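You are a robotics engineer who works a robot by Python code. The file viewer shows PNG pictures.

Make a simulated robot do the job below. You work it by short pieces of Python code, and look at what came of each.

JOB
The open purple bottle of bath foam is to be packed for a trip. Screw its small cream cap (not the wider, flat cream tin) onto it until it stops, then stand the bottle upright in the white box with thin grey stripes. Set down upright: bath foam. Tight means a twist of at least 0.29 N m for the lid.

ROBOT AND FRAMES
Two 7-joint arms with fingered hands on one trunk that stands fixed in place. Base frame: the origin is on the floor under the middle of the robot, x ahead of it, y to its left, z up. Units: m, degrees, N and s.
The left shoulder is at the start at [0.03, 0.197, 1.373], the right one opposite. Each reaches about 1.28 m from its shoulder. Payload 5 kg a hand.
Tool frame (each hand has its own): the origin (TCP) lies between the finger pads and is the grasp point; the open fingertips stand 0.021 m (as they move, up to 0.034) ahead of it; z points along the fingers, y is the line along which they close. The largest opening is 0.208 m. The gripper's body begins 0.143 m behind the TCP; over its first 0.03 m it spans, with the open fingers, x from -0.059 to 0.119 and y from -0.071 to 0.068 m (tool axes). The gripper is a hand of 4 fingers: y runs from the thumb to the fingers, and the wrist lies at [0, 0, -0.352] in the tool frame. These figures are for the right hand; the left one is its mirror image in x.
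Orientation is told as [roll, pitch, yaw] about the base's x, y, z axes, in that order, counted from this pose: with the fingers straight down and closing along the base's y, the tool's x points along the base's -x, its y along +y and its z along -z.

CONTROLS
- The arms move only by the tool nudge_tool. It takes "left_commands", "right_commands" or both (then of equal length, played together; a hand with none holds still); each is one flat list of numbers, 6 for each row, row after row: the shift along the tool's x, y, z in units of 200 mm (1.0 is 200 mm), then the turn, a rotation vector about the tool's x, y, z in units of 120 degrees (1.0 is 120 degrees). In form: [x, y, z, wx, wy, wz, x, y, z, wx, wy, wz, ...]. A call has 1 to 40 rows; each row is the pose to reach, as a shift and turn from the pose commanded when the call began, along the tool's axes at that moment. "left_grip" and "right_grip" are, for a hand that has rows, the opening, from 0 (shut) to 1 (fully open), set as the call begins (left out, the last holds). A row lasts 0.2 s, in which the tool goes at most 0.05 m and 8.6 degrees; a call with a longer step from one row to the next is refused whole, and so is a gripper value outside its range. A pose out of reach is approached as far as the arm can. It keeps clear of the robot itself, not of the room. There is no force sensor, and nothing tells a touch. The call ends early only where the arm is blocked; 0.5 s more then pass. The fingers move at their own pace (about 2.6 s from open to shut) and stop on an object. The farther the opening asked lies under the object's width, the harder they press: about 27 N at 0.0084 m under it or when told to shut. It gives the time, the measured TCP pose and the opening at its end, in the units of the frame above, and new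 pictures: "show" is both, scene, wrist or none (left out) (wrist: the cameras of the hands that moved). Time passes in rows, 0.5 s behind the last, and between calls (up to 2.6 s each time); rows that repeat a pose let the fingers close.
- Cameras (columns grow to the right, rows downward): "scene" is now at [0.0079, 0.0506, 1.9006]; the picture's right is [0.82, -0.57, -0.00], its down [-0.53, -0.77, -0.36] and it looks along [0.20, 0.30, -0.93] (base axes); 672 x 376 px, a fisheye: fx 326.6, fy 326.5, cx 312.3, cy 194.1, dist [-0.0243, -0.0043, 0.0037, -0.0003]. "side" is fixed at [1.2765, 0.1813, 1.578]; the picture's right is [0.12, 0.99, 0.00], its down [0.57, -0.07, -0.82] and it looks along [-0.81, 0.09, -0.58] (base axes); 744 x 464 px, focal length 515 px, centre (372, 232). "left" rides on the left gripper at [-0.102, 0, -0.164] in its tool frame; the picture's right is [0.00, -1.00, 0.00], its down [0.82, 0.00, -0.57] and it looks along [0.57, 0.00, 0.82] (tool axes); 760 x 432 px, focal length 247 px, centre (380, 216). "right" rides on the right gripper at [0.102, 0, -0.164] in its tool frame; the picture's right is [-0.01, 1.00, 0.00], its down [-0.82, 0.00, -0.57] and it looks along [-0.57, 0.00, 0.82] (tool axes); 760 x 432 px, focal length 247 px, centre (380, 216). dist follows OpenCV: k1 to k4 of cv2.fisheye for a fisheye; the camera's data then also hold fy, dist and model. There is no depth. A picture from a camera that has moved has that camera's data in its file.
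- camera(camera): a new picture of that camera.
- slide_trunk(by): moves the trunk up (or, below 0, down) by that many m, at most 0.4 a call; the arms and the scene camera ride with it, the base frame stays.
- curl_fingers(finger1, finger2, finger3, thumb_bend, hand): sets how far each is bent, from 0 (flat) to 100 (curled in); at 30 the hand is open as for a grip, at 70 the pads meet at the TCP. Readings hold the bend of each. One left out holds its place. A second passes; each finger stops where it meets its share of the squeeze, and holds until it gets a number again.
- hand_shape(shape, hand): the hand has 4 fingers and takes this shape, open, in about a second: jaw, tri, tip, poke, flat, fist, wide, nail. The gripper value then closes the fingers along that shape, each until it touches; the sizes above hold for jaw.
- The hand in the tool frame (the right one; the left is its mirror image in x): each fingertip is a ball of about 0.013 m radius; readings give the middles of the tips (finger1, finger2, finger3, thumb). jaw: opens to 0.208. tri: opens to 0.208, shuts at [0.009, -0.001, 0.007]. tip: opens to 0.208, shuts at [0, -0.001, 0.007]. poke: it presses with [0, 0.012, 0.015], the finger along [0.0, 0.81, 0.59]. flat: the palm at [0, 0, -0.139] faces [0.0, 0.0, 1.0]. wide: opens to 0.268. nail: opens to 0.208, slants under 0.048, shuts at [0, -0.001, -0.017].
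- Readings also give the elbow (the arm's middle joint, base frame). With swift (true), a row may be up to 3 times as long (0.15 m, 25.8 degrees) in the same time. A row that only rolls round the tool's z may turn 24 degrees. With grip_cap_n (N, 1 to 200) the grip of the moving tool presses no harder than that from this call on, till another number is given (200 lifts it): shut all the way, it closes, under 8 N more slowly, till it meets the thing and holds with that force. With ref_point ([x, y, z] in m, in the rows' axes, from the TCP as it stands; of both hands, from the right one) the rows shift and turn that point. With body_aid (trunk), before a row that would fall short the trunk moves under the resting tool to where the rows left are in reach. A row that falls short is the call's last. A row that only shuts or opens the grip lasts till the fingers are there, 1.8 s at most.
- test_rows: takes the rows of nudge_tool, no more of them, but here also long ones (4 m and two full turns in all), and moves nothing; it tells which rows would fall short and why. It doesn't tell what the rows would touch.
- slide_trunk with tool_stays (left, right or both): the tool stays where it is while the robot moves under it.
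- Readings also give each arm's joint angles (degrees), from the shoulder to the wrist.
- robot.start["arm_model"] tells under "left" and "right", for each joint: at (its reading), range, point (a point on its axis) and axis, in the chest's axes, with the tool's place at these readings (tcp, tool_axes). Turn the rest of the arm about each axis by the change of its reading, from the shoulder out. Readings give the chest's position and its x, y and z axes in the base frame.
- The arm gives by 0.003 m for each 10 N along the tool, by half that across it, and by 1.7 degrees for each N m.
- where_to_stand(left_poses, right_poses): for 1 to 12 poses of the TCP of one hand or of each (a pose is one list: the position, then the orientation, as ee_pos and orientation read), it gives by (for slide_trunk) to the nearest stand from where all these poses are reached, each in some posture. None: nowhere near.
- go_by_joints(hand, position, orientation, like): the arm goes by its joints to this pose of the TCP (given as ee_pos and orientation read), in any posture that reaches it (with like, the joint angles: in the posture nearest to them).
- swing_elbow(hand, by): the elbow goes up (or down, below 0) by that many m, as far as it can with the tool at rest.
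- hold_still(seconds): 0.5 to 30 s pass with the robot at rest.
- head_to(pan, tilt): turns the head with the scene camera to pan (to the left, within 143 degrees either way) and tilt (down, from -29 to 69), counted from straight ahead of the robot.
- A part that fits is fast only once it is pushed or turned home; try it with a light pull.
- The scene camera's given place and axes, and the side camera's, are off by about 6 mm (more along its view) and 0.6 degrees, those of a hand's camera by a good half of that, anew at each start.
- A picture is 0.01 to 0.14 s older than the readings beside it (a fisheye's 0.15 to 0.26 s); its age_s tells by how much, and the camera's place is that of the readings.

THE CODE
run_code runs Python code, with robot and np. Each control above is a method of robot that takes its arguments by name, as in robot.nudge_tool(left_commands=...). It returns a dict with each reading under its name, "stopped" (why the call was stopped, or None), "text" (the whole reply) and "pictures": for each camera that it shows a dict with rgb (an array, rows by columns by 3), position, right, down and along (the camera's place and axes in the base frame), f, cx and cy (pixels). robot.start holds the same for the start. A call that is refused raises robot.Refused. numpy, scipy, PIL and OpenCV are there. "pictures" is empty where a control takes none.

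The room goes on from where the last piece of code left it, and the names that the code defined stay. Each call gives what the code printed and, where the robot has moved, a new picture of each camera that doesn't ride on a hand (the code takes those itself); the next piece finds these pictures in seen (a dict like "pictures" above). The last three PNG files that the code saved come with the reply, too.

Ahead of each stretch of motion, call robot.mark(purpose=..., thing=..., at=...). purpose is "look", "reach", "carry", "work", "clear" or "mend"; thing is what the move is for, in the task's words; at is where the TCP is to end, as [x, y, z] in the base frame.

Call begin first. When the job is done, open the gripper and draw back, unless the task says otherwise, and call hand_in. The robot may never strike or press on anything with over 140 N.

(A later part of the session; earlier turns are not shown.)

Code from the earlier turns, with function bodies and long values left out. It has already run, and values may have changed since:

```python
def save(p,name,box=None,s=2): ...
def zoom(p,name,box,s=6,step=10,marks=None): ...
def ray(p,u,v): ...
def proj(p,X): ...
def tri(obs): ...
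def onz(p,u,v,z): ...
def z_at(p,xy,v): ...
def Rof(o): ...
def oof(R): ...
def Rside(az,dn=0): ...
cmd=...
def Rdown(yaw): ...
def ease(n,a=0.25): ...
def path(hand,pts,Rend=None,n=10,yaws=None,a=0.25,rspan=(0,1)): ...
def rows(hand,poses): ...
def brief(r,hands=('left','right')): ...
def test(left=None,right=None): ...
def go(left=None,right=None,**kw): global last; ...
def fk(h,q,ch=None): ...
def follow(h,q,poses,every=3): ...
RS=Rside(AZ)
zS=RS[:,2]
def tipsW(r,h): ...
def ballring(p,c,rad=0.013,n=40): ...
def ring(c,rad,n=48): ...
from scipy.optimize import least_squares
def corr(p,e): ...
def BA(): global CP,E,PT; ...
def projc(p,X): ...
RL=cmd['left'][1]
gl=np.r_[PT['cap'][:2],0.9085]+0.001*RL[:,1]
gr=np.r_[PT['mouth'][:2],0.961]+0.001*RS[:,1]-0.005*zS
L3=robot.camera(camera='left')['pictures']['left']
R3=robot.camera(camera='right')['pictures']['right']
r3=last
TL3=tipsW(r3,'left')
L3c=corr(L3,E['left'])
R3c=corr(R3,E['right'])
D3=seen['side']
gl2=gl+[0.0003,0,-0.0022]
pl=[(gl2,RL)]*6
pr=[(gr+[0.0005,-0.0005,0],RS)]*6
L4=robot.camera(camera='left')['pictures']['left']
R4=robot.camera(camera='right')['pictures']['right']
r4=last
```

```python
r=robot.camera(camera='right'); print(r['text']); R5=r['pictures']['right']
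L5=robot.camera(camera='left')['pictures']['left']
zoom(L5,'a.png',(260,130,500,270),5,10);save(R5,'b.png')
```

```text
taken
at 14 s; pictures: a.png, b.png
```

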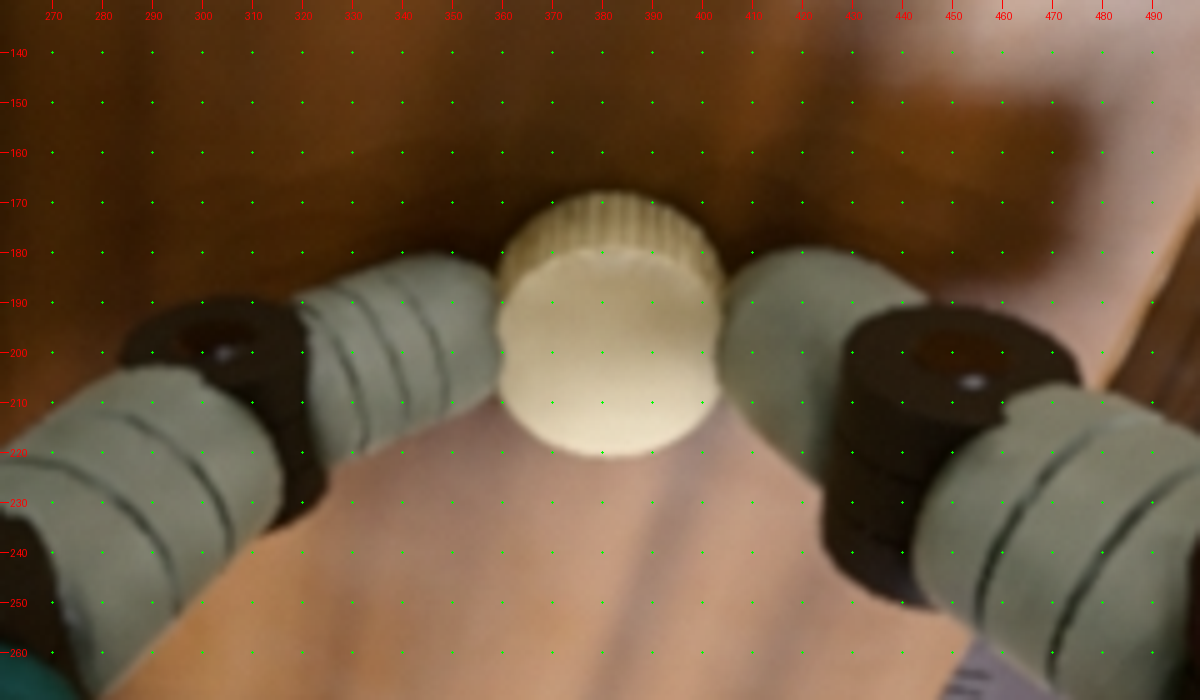

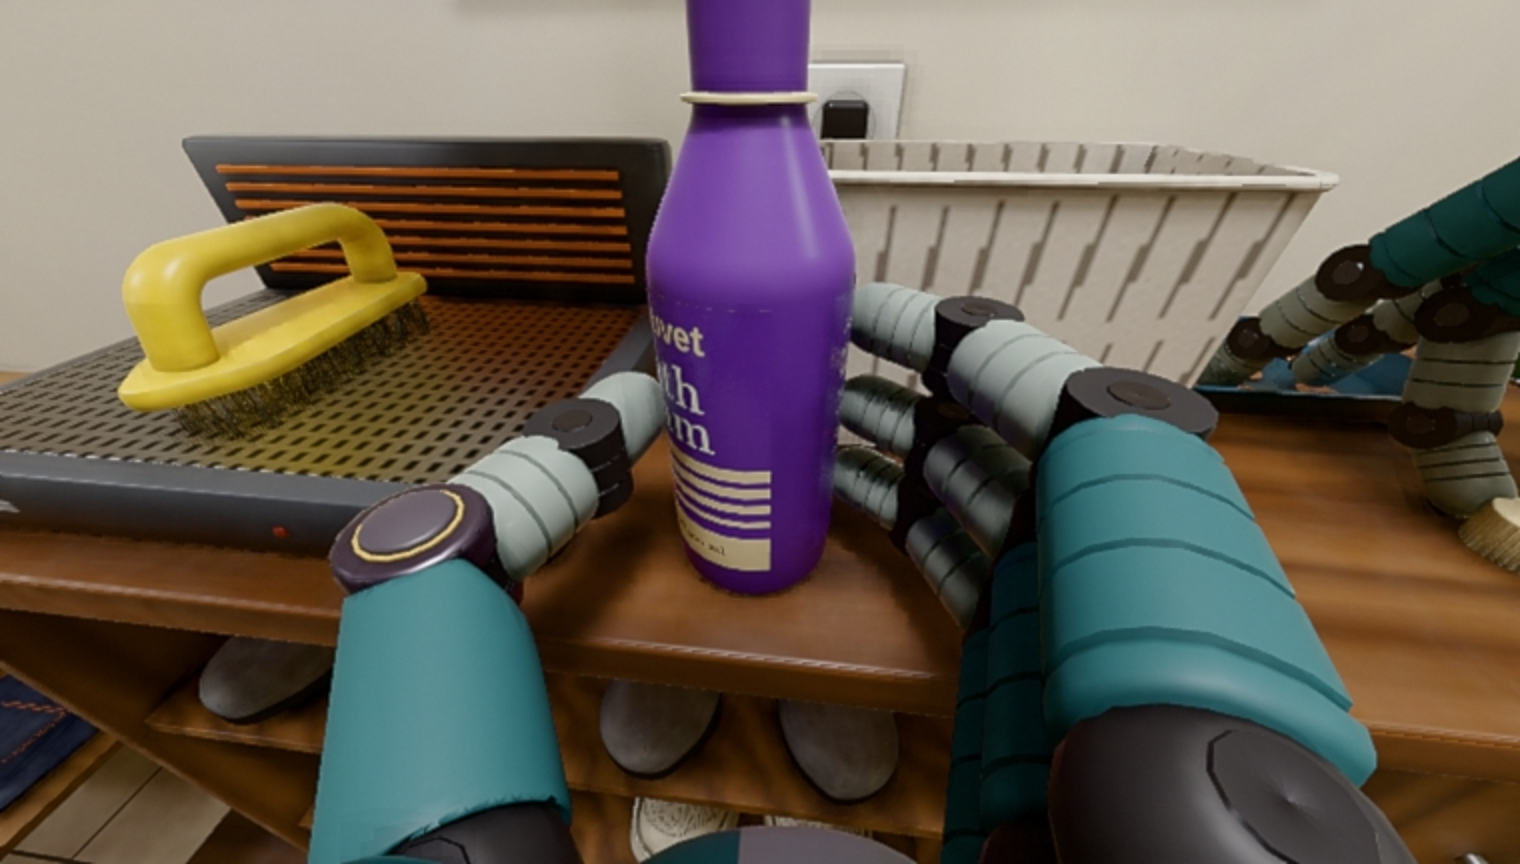

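```python
M=np.array([0.5155,0.3385])
pl=path('left',[[0.868,0.370,0.96],[0.84,0.362,1.10],[0.70,0.348,1.15],[*M,1.135]],yaws=66,n=20,rspan=(0.3,1),a=0.2)
q=follow('left',r4['left_joint angles'],pl,4)
test(pl)
sv=cmd['left']
tail=[(np.r_[M,1.09],Rdown(78))]+[(np.r_[M,1.09],Rdown(78-20*k)) for k in range(1,17)]
q=follow('left',q,tail,4)
test(pl+tail)
```

```text
0 [ 16.  68.   6.  52. -30.  59. 104.] elbow [0.474 0.36  1.461] wrist [0.871 0.371 1.263]
4 [ 15.  59.   7.  57. -29.  63. 104.] elbow [0.452 0.364 1.531] wrist [0.863 0.368 1.362]
8 [ 12.  47.   5.  68. -27.  65. 119.] elbow [0.404 0.365 1.625] wrist [0.819 0.359 1.47 ]
12 [  8.  29.  -0.  96. -25.  54. 145.] elbow [0.301 0.369 1.731] wrist [0.681 0.347 1.502]
16 [  4.  18.  -7. 117. -26.  45. 169.] elbow [0.217 0.366 1.782] wrist [0.553 0.34  1.494]
19 [  3.  15.  -9. 123. -27.  42. 176.] elbow [0.194 0.366 1.792] wrist [0.515 0.339 1.487]
left rows 20 max step [0.039 5.893]
every row is in reach
left fingertips at the last pose, as now bent (base frame): [[0.388, 0.404, 1.136], [0.488, 0.345, 1.129], [0.371, 0.332, 1.137], [0.544, 0.333, 1.131]]
0 [  4.  19. -10. 124. -29.  36. 178.] elbow [0.226 0.367 1.777] wrist [0.515 0.339 1.442]
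4 [ 18.  19.   6. 124. -36.  38. 104.] elbow [0.218 0.399 1.766] wrist [0.516 0.339 1.442]
8 [ 30.  20.  20. 124. -42.  41.  30.] elbow [0.212 0.429 1.753] wrist [0.516 0.338 1.442]
12 [ 42.  22.  34. 124. -48.  45. -45.] elbow [0.205 0.46  1.735] wrist [0.515 0.338 1.442]
16 [  53.   26.   48.  124.  -55.   50. -120.] elbow [0.198 0.498 1.707] wrist [0.515 0.339 1.442]
left rows 37 max step [ 0.045 20.   ]
every row is in reach
left fingertips at the last pose, as now bent (base frame): [[0.376, 0.307, 1.091], [0.49, 0.326, 1.084], [0.41, 0.241, 1.092], [0.541, 0.353, 1.086]]
at 14 s; pictures: scene, side
```

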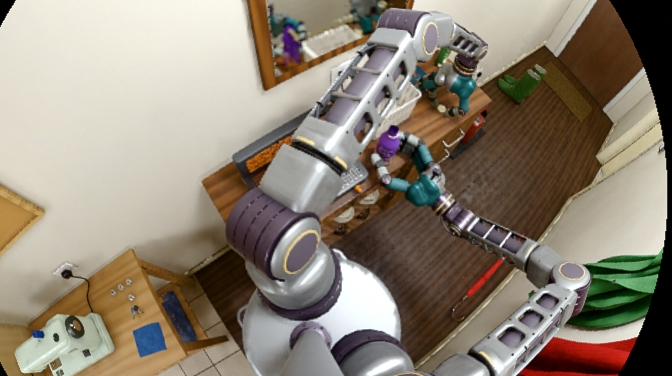

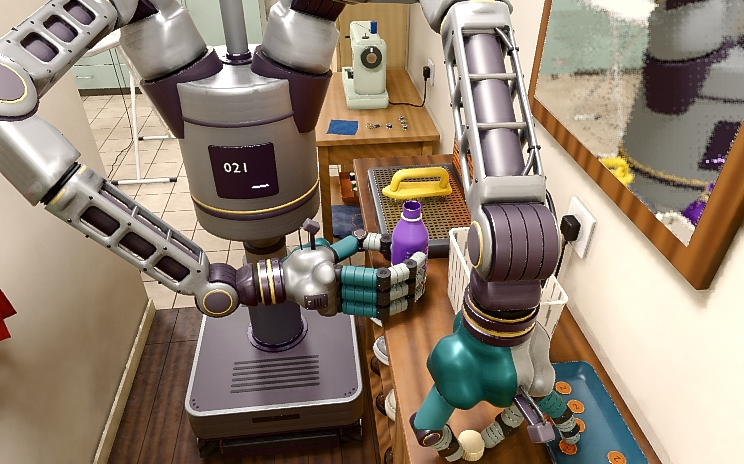

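```python
pl=path('left',[[0.869,0.370,0.96],[0.84,0.362,1.10],[0.70,0.348,1.15],[*M,1.132]],yaws=50,n=20,rspan=(0.3,1),a=0.25)
robot.mark(purpose='carry',thing='small cream cap',at=[0.5155,0.3385,1.10])
r=go(pl,None); r6=r; brief(r,['right'])
L6=robot.camera(camera='left')['pictures']['left']; R6=robot.camera(camera='right')['pictures']['right']; D6=robot.camera(camera='side')['pictures']['side']; S6=robot.camera(camera='scene')['pictures']['scene']
zoom(L6,'a.png',(280,90,480,250),6,10);save(R6,'b.png');zoom(D6,'c.png',(370,150,460,250),10,5)
```

```text
left rows 20 max step [0.041 4.762]
t 18.6 stopped None
left [0.5148, 0.3386, 1.1338] [0.1, 0.1, 61.9] open 0.0331 bend [21.0, 64.0, 26.0, 64.0] 
  J [7.6, 14.0, -3.5, 123.5, -28.9, 42.0, 162.4] elbow [0.1868, 0.3765, 1.7889] 
  tips [[-0.0367, 0.1297, 0.0036], [0.0006, 0.028, 0.0077], [0.0365, 0.1249, 0.0064], [-0.0001, -0.0298, 0.005]]
chest [0.0044, 0.0011, 1.3708]
t 18.6 stopped None
right [0.5188, 0.3342, 0.9635] [63.7, 89.6, -19.2] open 0.0613 bend [60.0, 60.0, 60.0, 57.0] 
  J [16.4, 89.0, 21.4, 94.0, 63.3, 49.4, -80.4] elbow [0.4978, -0.2984, 1.3025] 
  tips [[0.0375, 0.0397, 0.0083], [-0.0006, 0.0388, 0.0069], [-0.0369, 0.0389, 0.0079], [0.0, -0.0495, 0.0055]]
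chest [0.0044, 0.0011, 1.3708]
at 19 s; pictures: scene, side, a.png, b.png, c.png
```

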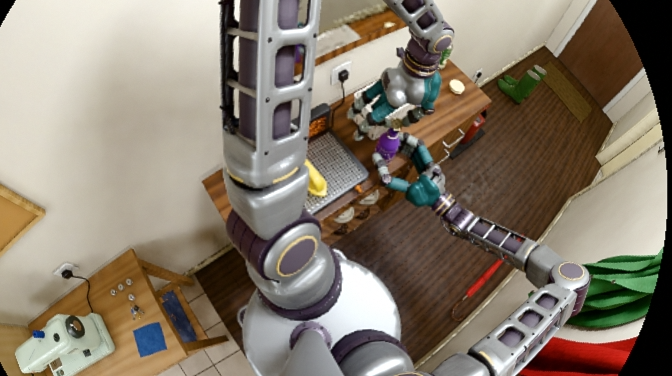

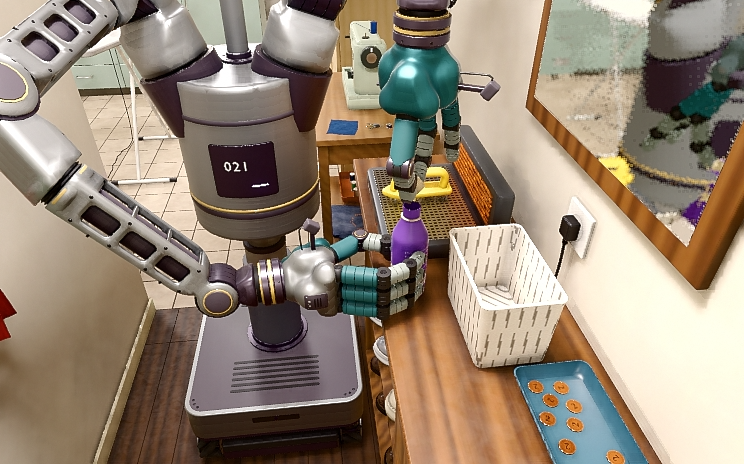

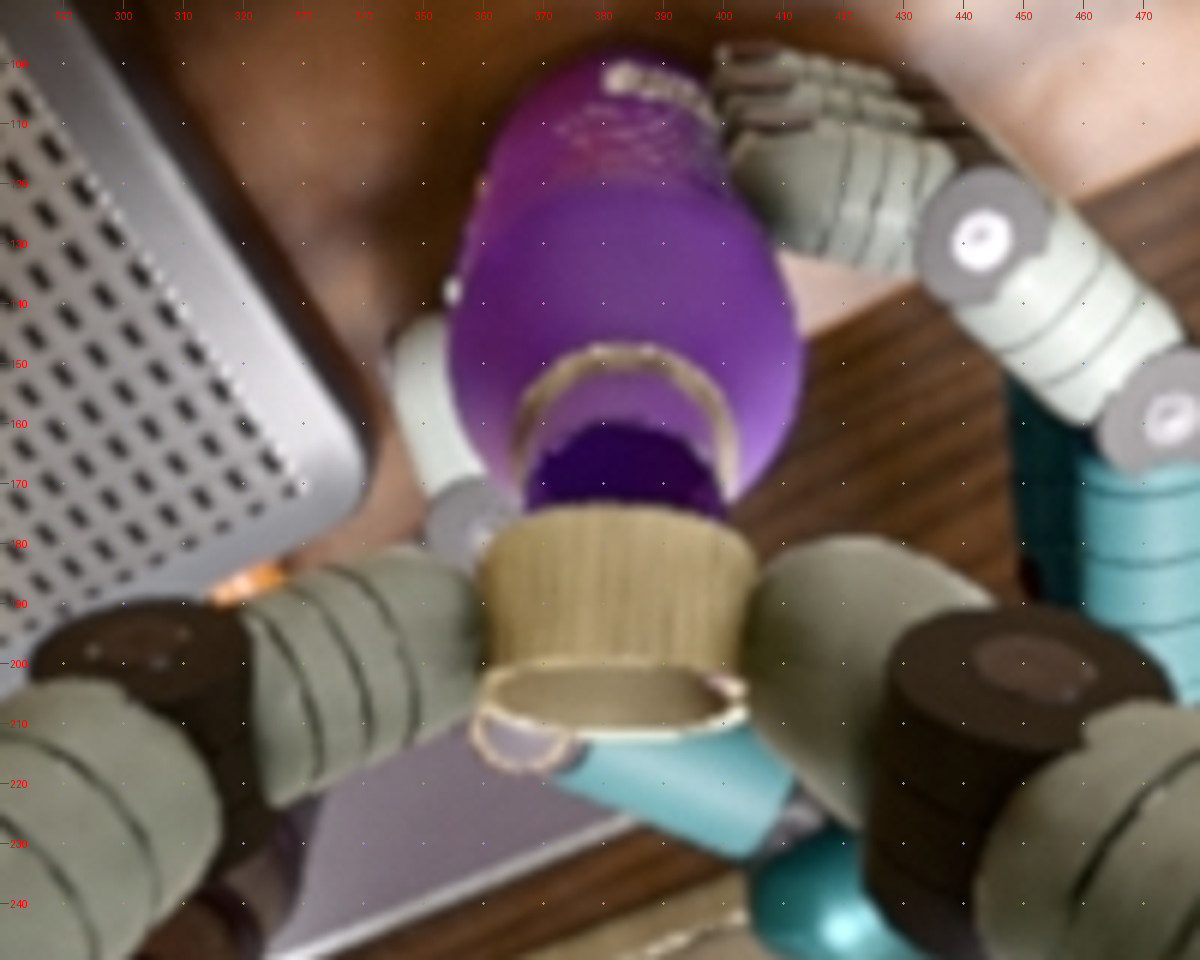

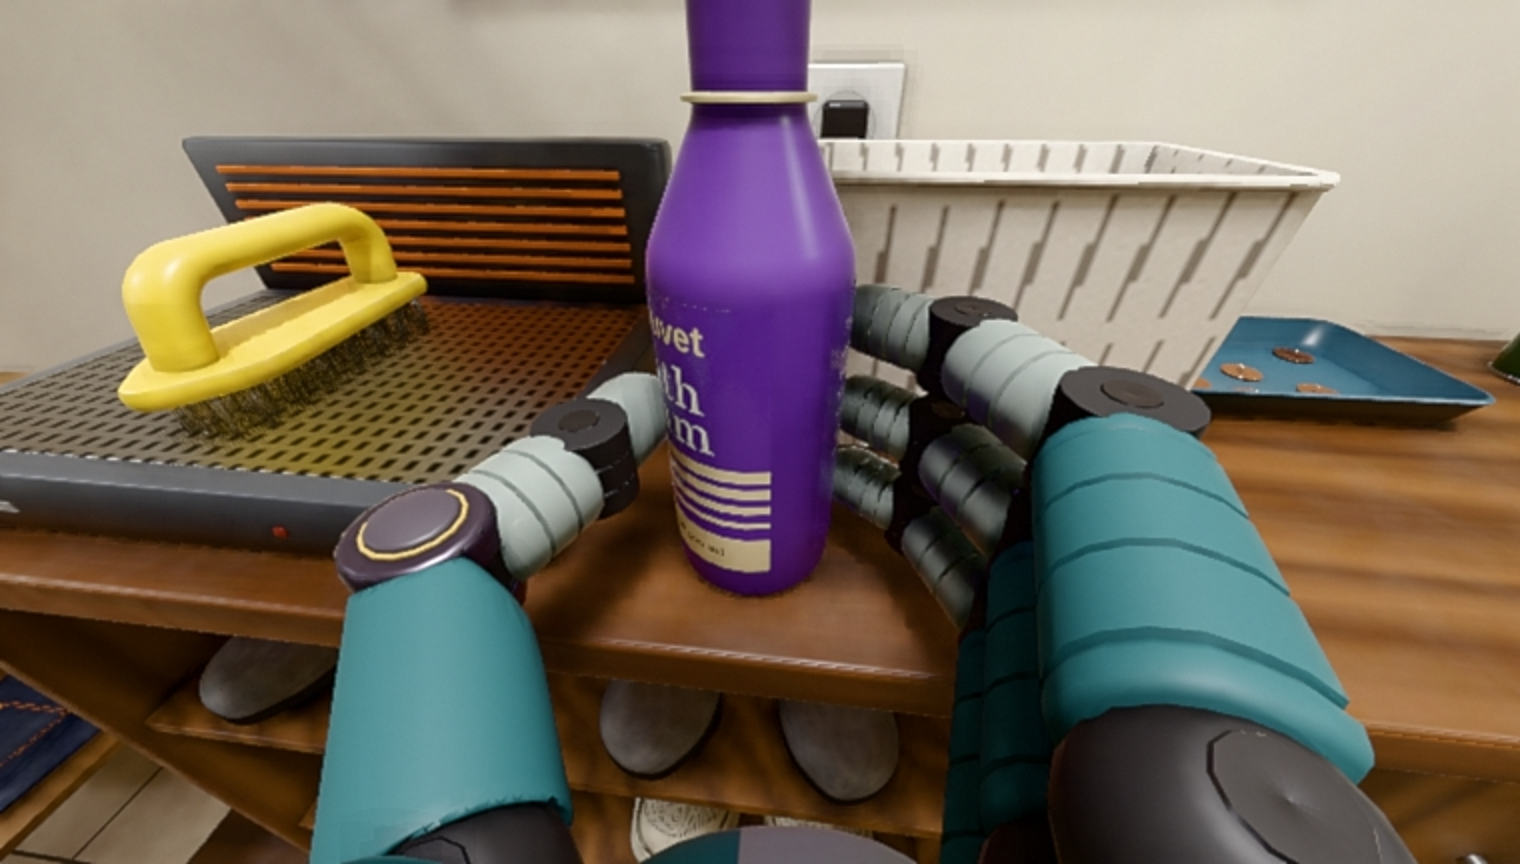

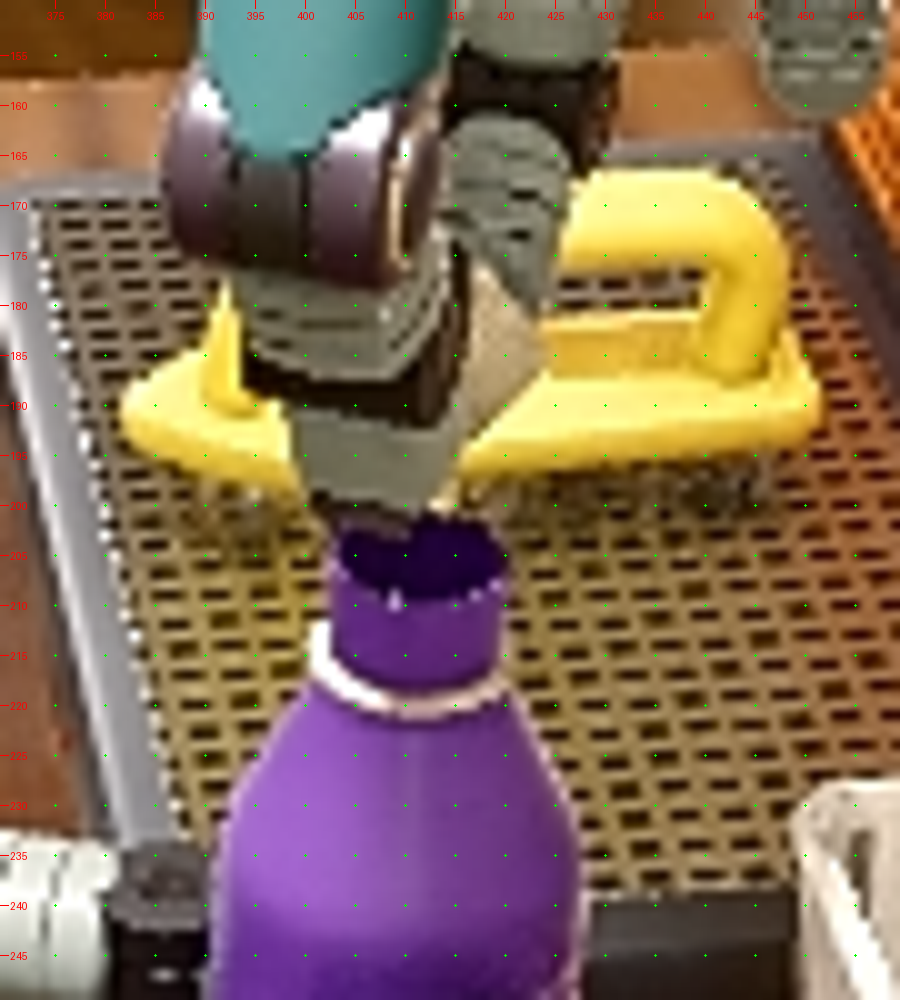

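```python
L7=robot.camera(camera='left')['pictures']['left']; D7=seen['side']; S7=seen['scene']
zoom(L7,'a.png',(330,150,440,240),11,5)
zoom(S7,'b.png',(345,85,435,165),12,5)
zoom(D7,'c.png',(490,340,660,464),6,10)
```

```text
at 19 s; pictures: a.png, b.png, c.png
```

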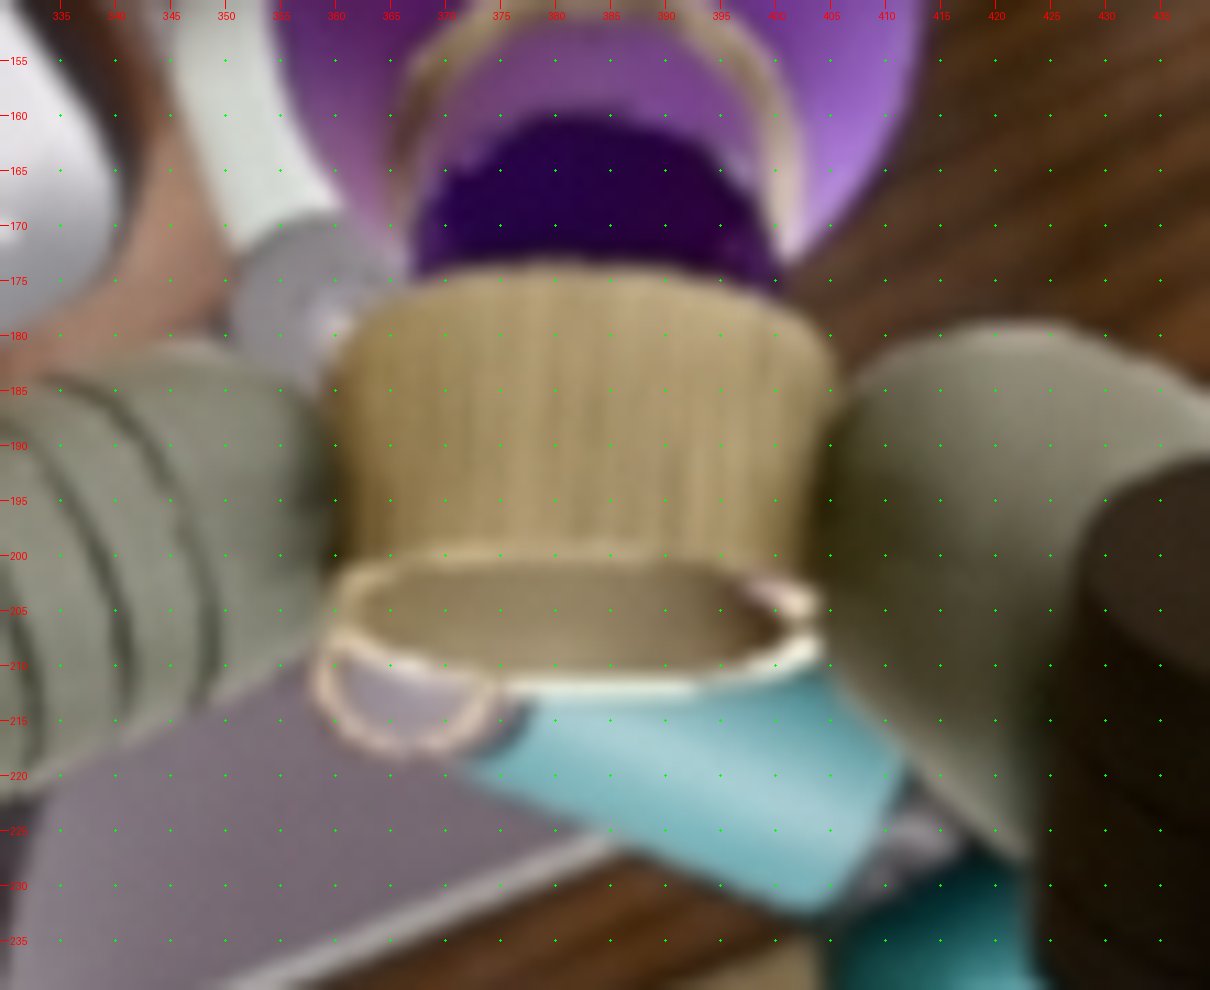

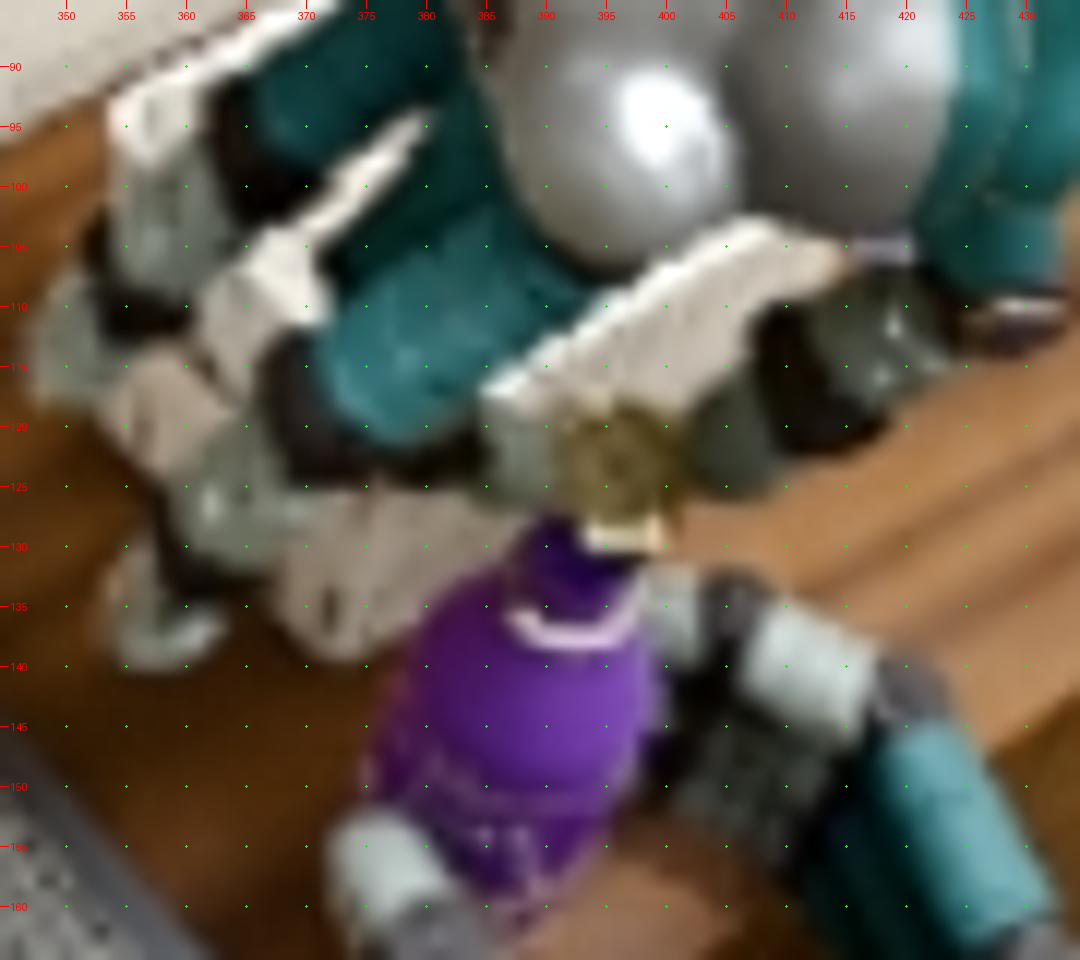

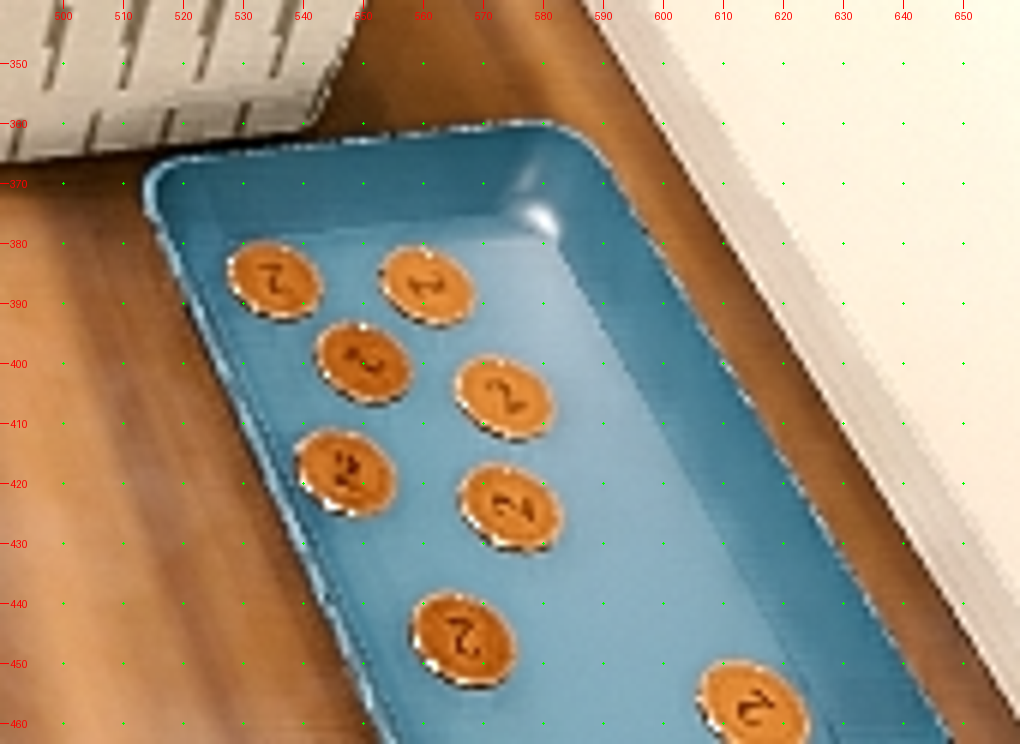

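```python
def toolcam(p,r,h='left'):
    R=Rof(r[h+'_orientation']); t=np.array(r[h+'_ee_pos']); q=dict(p)
    q['position']=R.T@(p['position']-t)
    for k in('right','down','along'): q[k]=R.T@p[k]
    return q
LT=toolcam(corr(L7,E['left']),r6); print(LT['position'],LT['along'],LT['right'])
CR,CHh=0.019,0.0193
def caprings(x,n=200):
    # x: centre(3), theta about y (0 = open end along +z), phi about x
    th,ph=np.radians(x[3:5]); nrm=np.array([np.sin(th)*np.cos(ph),np.sin(ph),np.cos(th)*np.cos(ph)])
    a=np.cross([0,1,0],nrm); a/=np.linalg.norm(a); b=np.cross(nrm,a); t=np.linspace(0,2*np.pi,n,endpoint=False)
    c=CR*(np.outer(np.cos(t),a)+np.outer(np.sin(t),b))
    return x[:3]-nrm*CHh/2+c, x[:3]+nrm*CHh/2+c, nrm
def dcurve(uv,pts):
    out=[]
    for q in np.array(pts,float):
        a=uv; b=np.roll(uv,-1,0); t=np.clip(((q-a)*(b-a)).sum(1)/((b-a)**2).sum(1),0,1); out.append(np.linalg.norm(a+t[:,None]*(b-a)-q,axis=1).min())
    return np.array(out)
top_pts=[(382,173.2),(370,174.8),(364,177.5),(360,181.5),(394,174.5),(400,177),(404.5,181.5)]
rim_pts=[(381,213),(370,212),(392,212.6),(400,210.8),(362,209.5),(381,198.7),(370,199.3),(392,199.6),(363,201)]
def res(x):
    T,Bm,_=caprings(x); return np.r_[dcurve(projc(LT,T),top_pts),dcurve(projc(LT,Bm),rim_pts),(x[1]+0.001)/0.002]
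for z0 in(0.003,0.012):
    o=least_squares(res,[-0.002,-0.001,z0,137,0],x_scale=[.001,.001,.001,1,1]); print(o.x,o.cost)
T,Bm,nrm=caprings(o.x,50); pin=np.array([0.0002,-0.001,0.0064]); d=pin-o.x[:3]; print('pinch axial (toward open end)',d@nrm,'lateral',d@np.cross([0,1,0],nrm))
zoom(L7,'a.png',(330,150,440,240),11,5,np.vstack([projc(LT,T),projc(LT,Bm)]))
W=lambda X,r,h='left': np.array(r[h+'_ee_pos'])+X@Rof(r[h+'_orientation']).T
Dc=corr(D7,E['side']); Sc=corr(S7,E['scene'])
zoom(D7,'b.png',(380,160,440,220),14,5,np.vstack([projc(Dc,W(T,r6)),projc(Dc,W(Bm,r6))]))
zoom(S7,'c.png',(370,100,420,150),16,5,np.vstack([projc(Sc,W(T,r6)),projc(Sc,W(Bm,r6))]))
```

```text
[-0.0997  0.0038 -0.1633] [ 0.5657 -0.0039  0.8246] [-0.0104 -0.9999  0.0023]
[ -0.0009   0.0008   0.0099 140.1556   0.5308] 1.5468246575773057
[ -0.0009   0.0008   0.0099 140.1556   0.5308] 1.5468246558584398
pinch axial (toward open end) 0.0034057665229895086 lateral 0.001438482015839857
at 19 s; pictures: a.png, b.png, c.png
```

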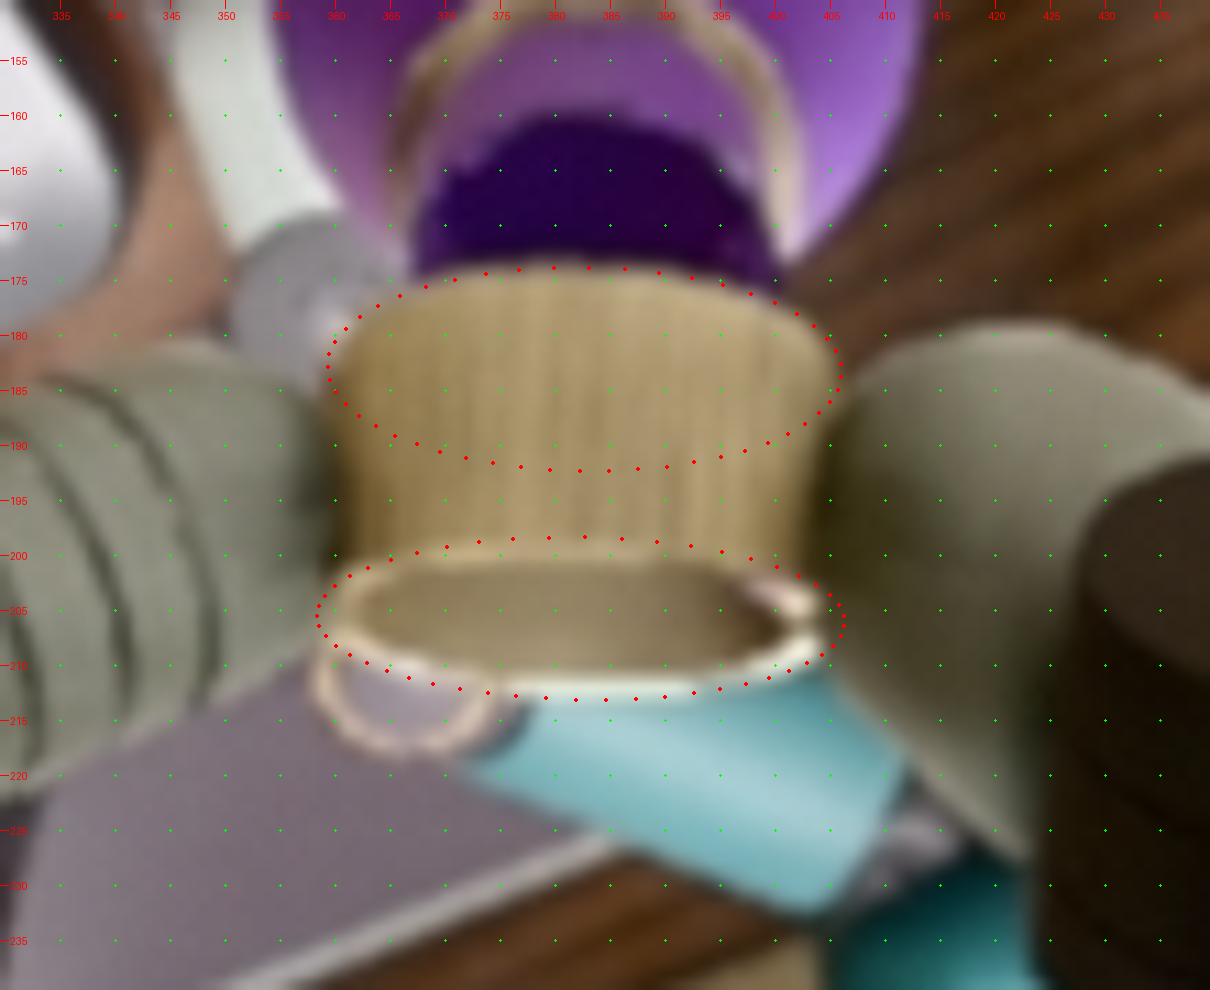

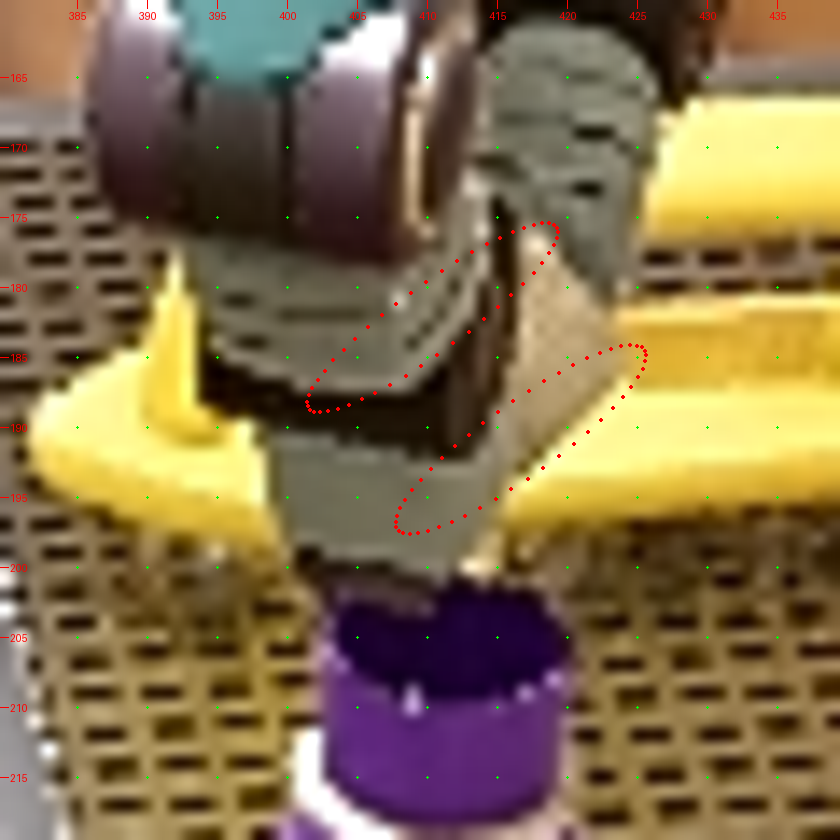

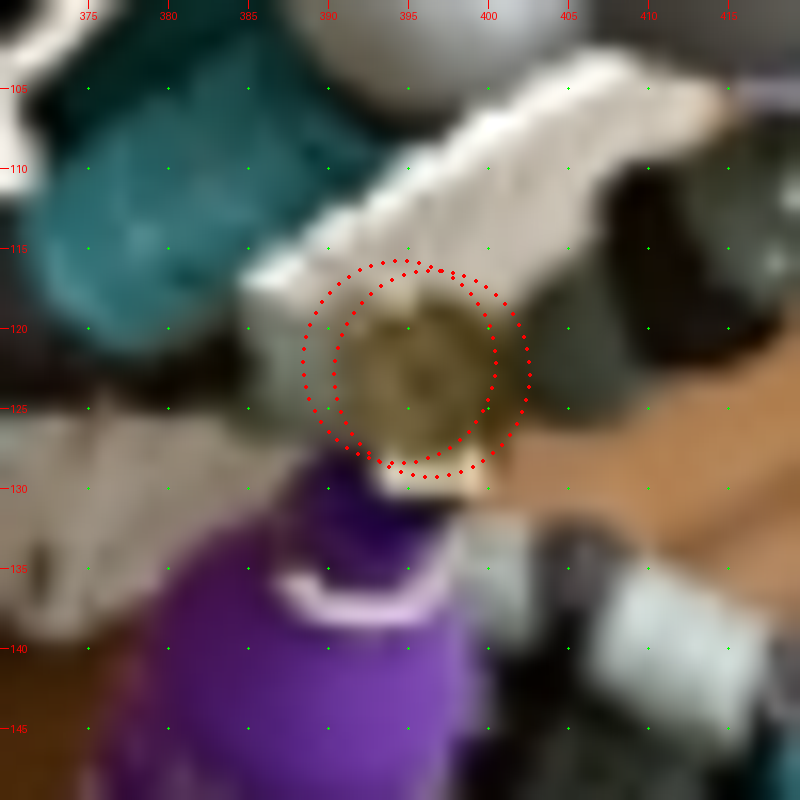

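```python
cmd['left']=(cmd['left'][0]+[0,0,0.0012],cmd['left'][1])
pl=path('left',[[0.66,0.33,1.135],[0.80,0.32,1.07],[0.820,0.320,0.99],[0.820,0.320,0.925]],yaws=-162,n=26,rspan=(0.0,0.72),a=0.12)
q=follow('left',r6['left_joint angles'],pl,5)
for p_,R_ in pl[8:]: print(p_.round(3),oof(R_)[2].round(0),(p_+R_@[0.037,0.14,0.02]).round(3),(p_+R_@[-0.037,0.14,0.02]).round(3))
r=test(pl)
```

```text
0 [  8.  15.  -3. 122. -29.  42. 161.] elbow [0.196 0.375 1.787] wrist [0.519 0.338 1.485]
5 [ 13.  23.   5. 110. -30.  48. 120.] elbow [0.253 0.387 1.754] wrist [0.604 0.334 1.487]
10 [ 18.  34.  16.  94. -35.  56.  74.] elbow [0.32  0.404 1.695] wrist [0.701 0.327 1.481]
15 [ 21.  48.  24.  77. -43.  63.  27.] elbow [0.393 0.412 1.604] wrist [0.792 0.32  1.433]
20 [ 23.  57.  25.  71. -49.  61.   8.] elbow [0.429 0.413 1.533] wrist [0.82  0.32  1.344]
25 [ 23.  62.  24.  70. -50.  57.   9.] elbow [0.444 0.411 1.494] wrist [0.82  0.32  1.277]
[0.661 0.33  1.135] -11.0 [0.652 0.474 1.115] [0.724 0.46  1.115]
[0.68  0.329 1.133] -21.0 [0.696 0.473 1.113] [0.765 0.446 1.113]
[0.701 0.327 1.129] -31.0 [0.742 0.466 1.109] [0.805 0.428 1.109]
[0.722 0.325 1.122] -41.0 [0.786 0.455 1.102] [0.842 0.407 1.102]
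[0.743 0.324 1.114] -51.0 [0.828 0.441 1.094] [0.875 0.384 1.094]
[0.762 0.322 1.103] -60.0 [0.866 0.423 1.083] [0.902 0.359 1.083]
[0.779 0.321 1.092] -70.0 [0.898 0.403 1.072] [0.923 0.333 1.072]
[0.792 0.32  1.08 ] -80.0 [0.924 0.381 1.06 ] [0.936 0.308 1.06 ]
[0.801 0.32  1.068] -90.0 [0.941 0.357 1.048] [0.941 0.283 1.048]
[0.808 0.32  1.053] -100.0 [0.952 0.333 1.033] [0.939 0.26  1.033]
[0.814 0.32  1.034] -100.0 [0.958 0.332 1.014] [0.945 0.259 1.014]
[0.818 0.32  1.012] -100.0 [0.962 0.332 0.992] [0.95  0.259 0.992]
[0.82  0.32  0.992] -100.0 [0.964 0.332 0.972] [0.951 0.259 0.972]
[0.82  0.32  0.973] -100.0 [0.964 0.332 0.953] [0.951 0.259 0.953]
[0.82  0.32  0.953] -100.0 [0.964 0.332 0.933] [0.951 0.259 0.933]
[0.82  0.32  0.937] -100.0 [0.964 0.332 0.917] [0.951 0.259 0.917]
[0.82  0.32  0.928] -100.0 [0.964 0.332 0.908] [0.951 0.259 0.908]
[0.82  0.32  0.925] -100.0 [0.964 0.332 0.905] [0.951 0.259 0.905]
left rows 26 max step [0.022 9.834]
every row is in reach
left fingertips at the last pose, as now bent (base frame): [[0.941, 0.261, 0.921], [0.847, 0.315, 0.917], [0.948, 0.335, 0.919], [0.79, 0.325, 0.92]]
at 19 s; pictures: scene, side
```

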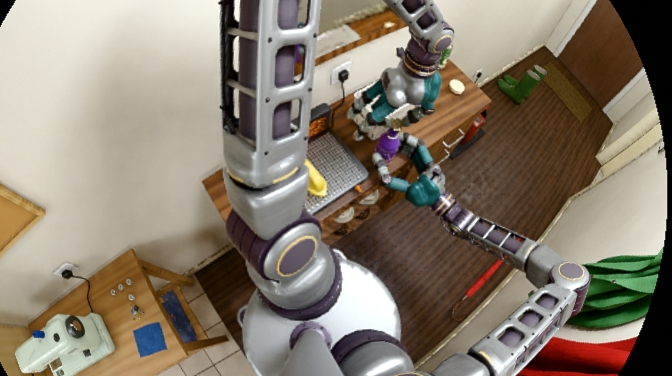

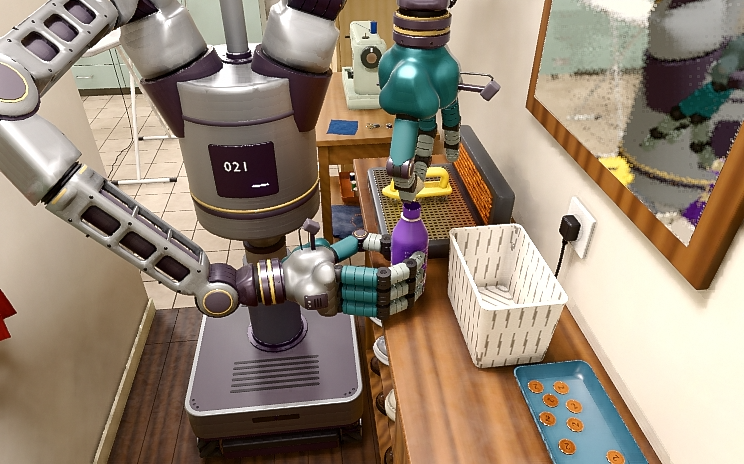

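```python
pl=path('left',[[0.66,0.338,1.135],[0.80,0.328,1.07],[0.820,0.323,0.99],[0.820,0.323,0.925]],yaws=-162,n=29,rspan=(0.0,0.78),a=0.12)
robot.mark(purpose='mend',thing='small cream cap',at=[0.82,0.323,0.917])
r=go(pl,None); r8=r
L8=robot.camera(camera='left')['pictures']['left']; R8=robot.camera(camera='right')['pictures']['right']; D8=robot.camera(camera='side')['pictures']['side']
zoom(L8,'a.png',(330,150,440,240),11,5);zoom(R8,'b.png',(600,150,760,330),6,10)
```

```text
left rows 29 max step [0.02  8.138]
t 24.8 stopped None
left [0.8187, 0.3226, 0.9251] [-0.2, -0.2, -99.9] open 0.0331 bend [21.0, 64.0, 26.0, 64.0] 
  J [23.7, 61.3, 23.5, 71.0, -50.1, 56.8, 8.5] elbow [0.438, 0.4173, 1.5055] 
  tips [[-0.0367, 0.1297, 0.0036], [0.0006, 0.028, 0.0077], [0.0365, 0.1249, 0.0064], [-0.0001, -0.0298, 0.005]]
chest [0.007, 0.0036, 1.3712]
at 25 s; pictures: scene, side, a.png, b.png
```

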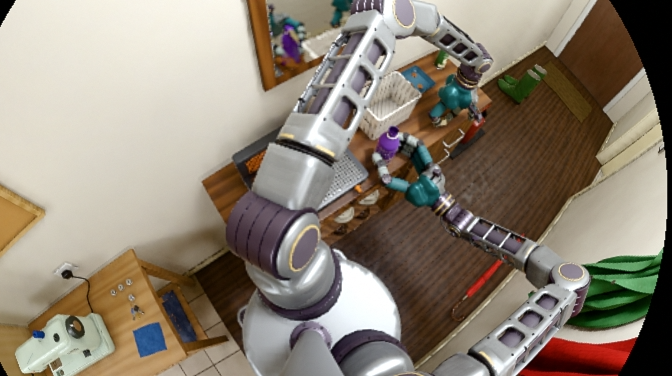

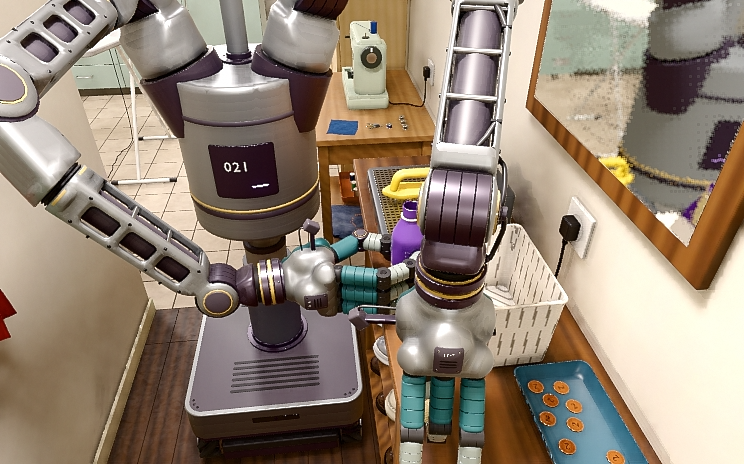

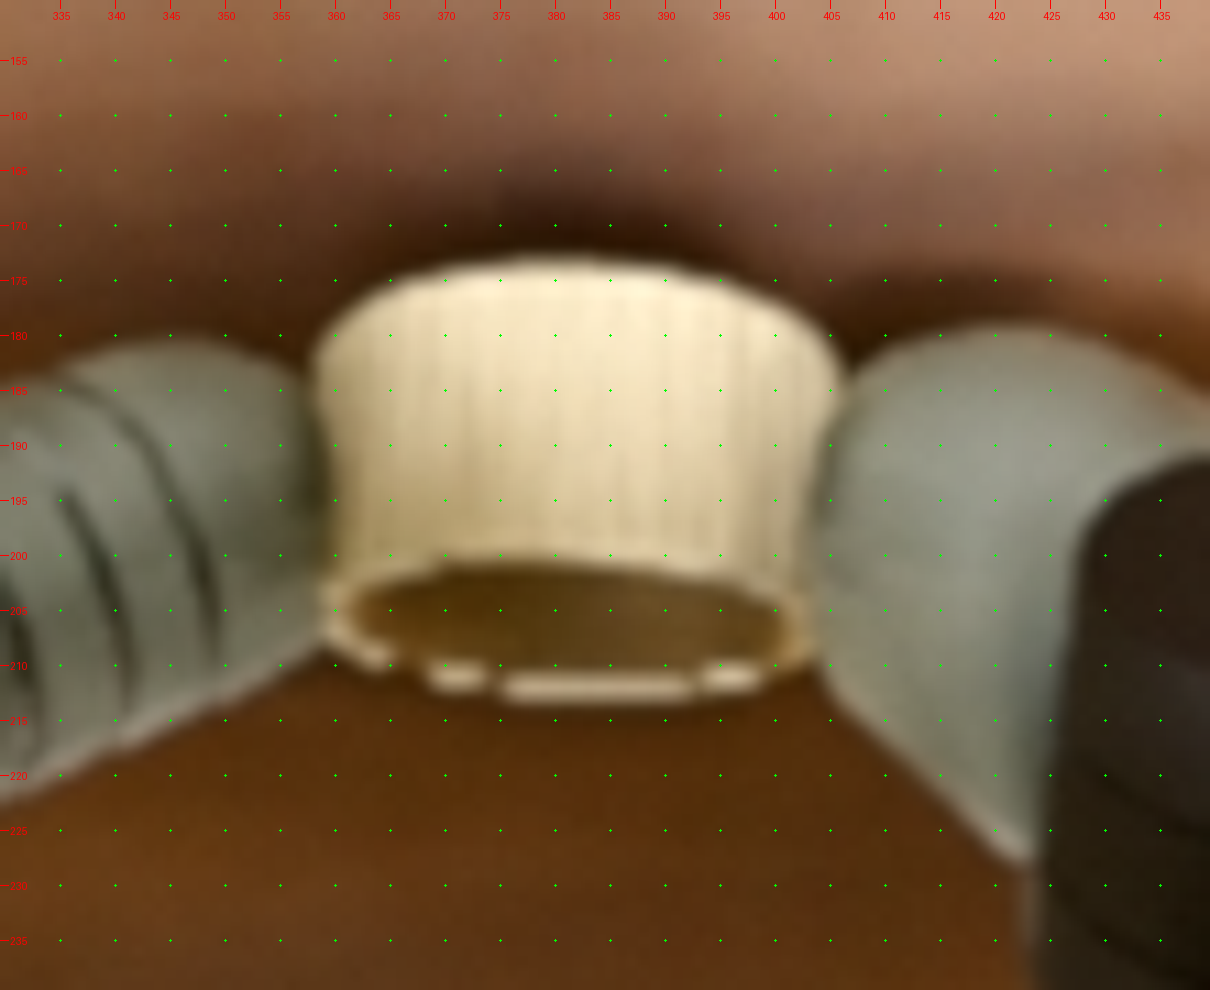

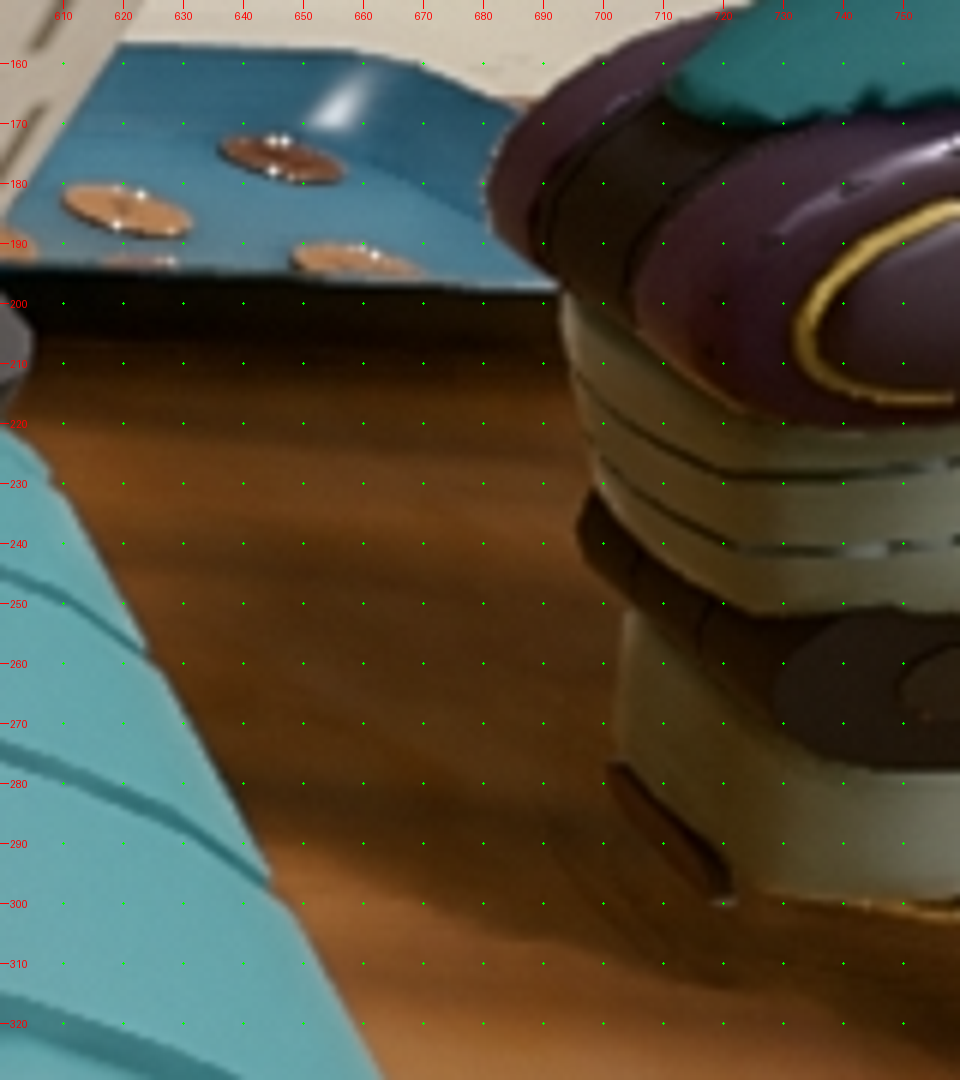

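```python
RL=cmd['left'][1]; xT=RL[:,0]; P0=np.array([0.820,0.323,0.887+0.0064])
def hroll(s): return np.sqrt(0.0242**2-(s-0.0073)**2) if s<0.0203 else np.sqrt(0.0214**2-(s-0.0266)**2)
def rollpose(s,ov=0.002): return (P0+xT*s+[0,0,hroll(s)-ov],RL)
pl=[(np.array([0.82,0.323,0.920]),RL),(np.array([0.82,0.323,0.9165]),RL)]+[rollpose(s) for s in(0.001,0.005,0.009,0.013,0.017,0.021)]
robot.mark(purpose='mend',thing='small cream cap',at=[float(x) for x in pl[-1][0]])
r=go(pl,None,grip_cap_n=5); r9=r
L9=robot.camera(camera='left')['pictures']['left']
zoom(L9,'a.png',(330,150,440,240),11,5)
```

```text
left rows 8 max step [0.005 0.   ]
t 26.9 stopped None
left [0.8214, 0.3431, 0.9127] [-0.1, -0.3, -99.9] open 0.0305 bend [22.0, 65.0, 22.0, 64.0] 
  J [24.8, 62.4, 23.1, 69.1, -49.8, 56.5, 6.4] elbow [0.4376, 0.4226, 1.4912] 
  tips [[-0.0376, 0.1296, 0.0042], [0.0002, 0.0257, 0.0063], [0.0378, 0.1302, 0.0032], [-0.0001, -0.0289, 0.0054]]
chest [0.0068, 0.0036, 1.3712]
at 27 s; pictures: scene, side, a.png
```

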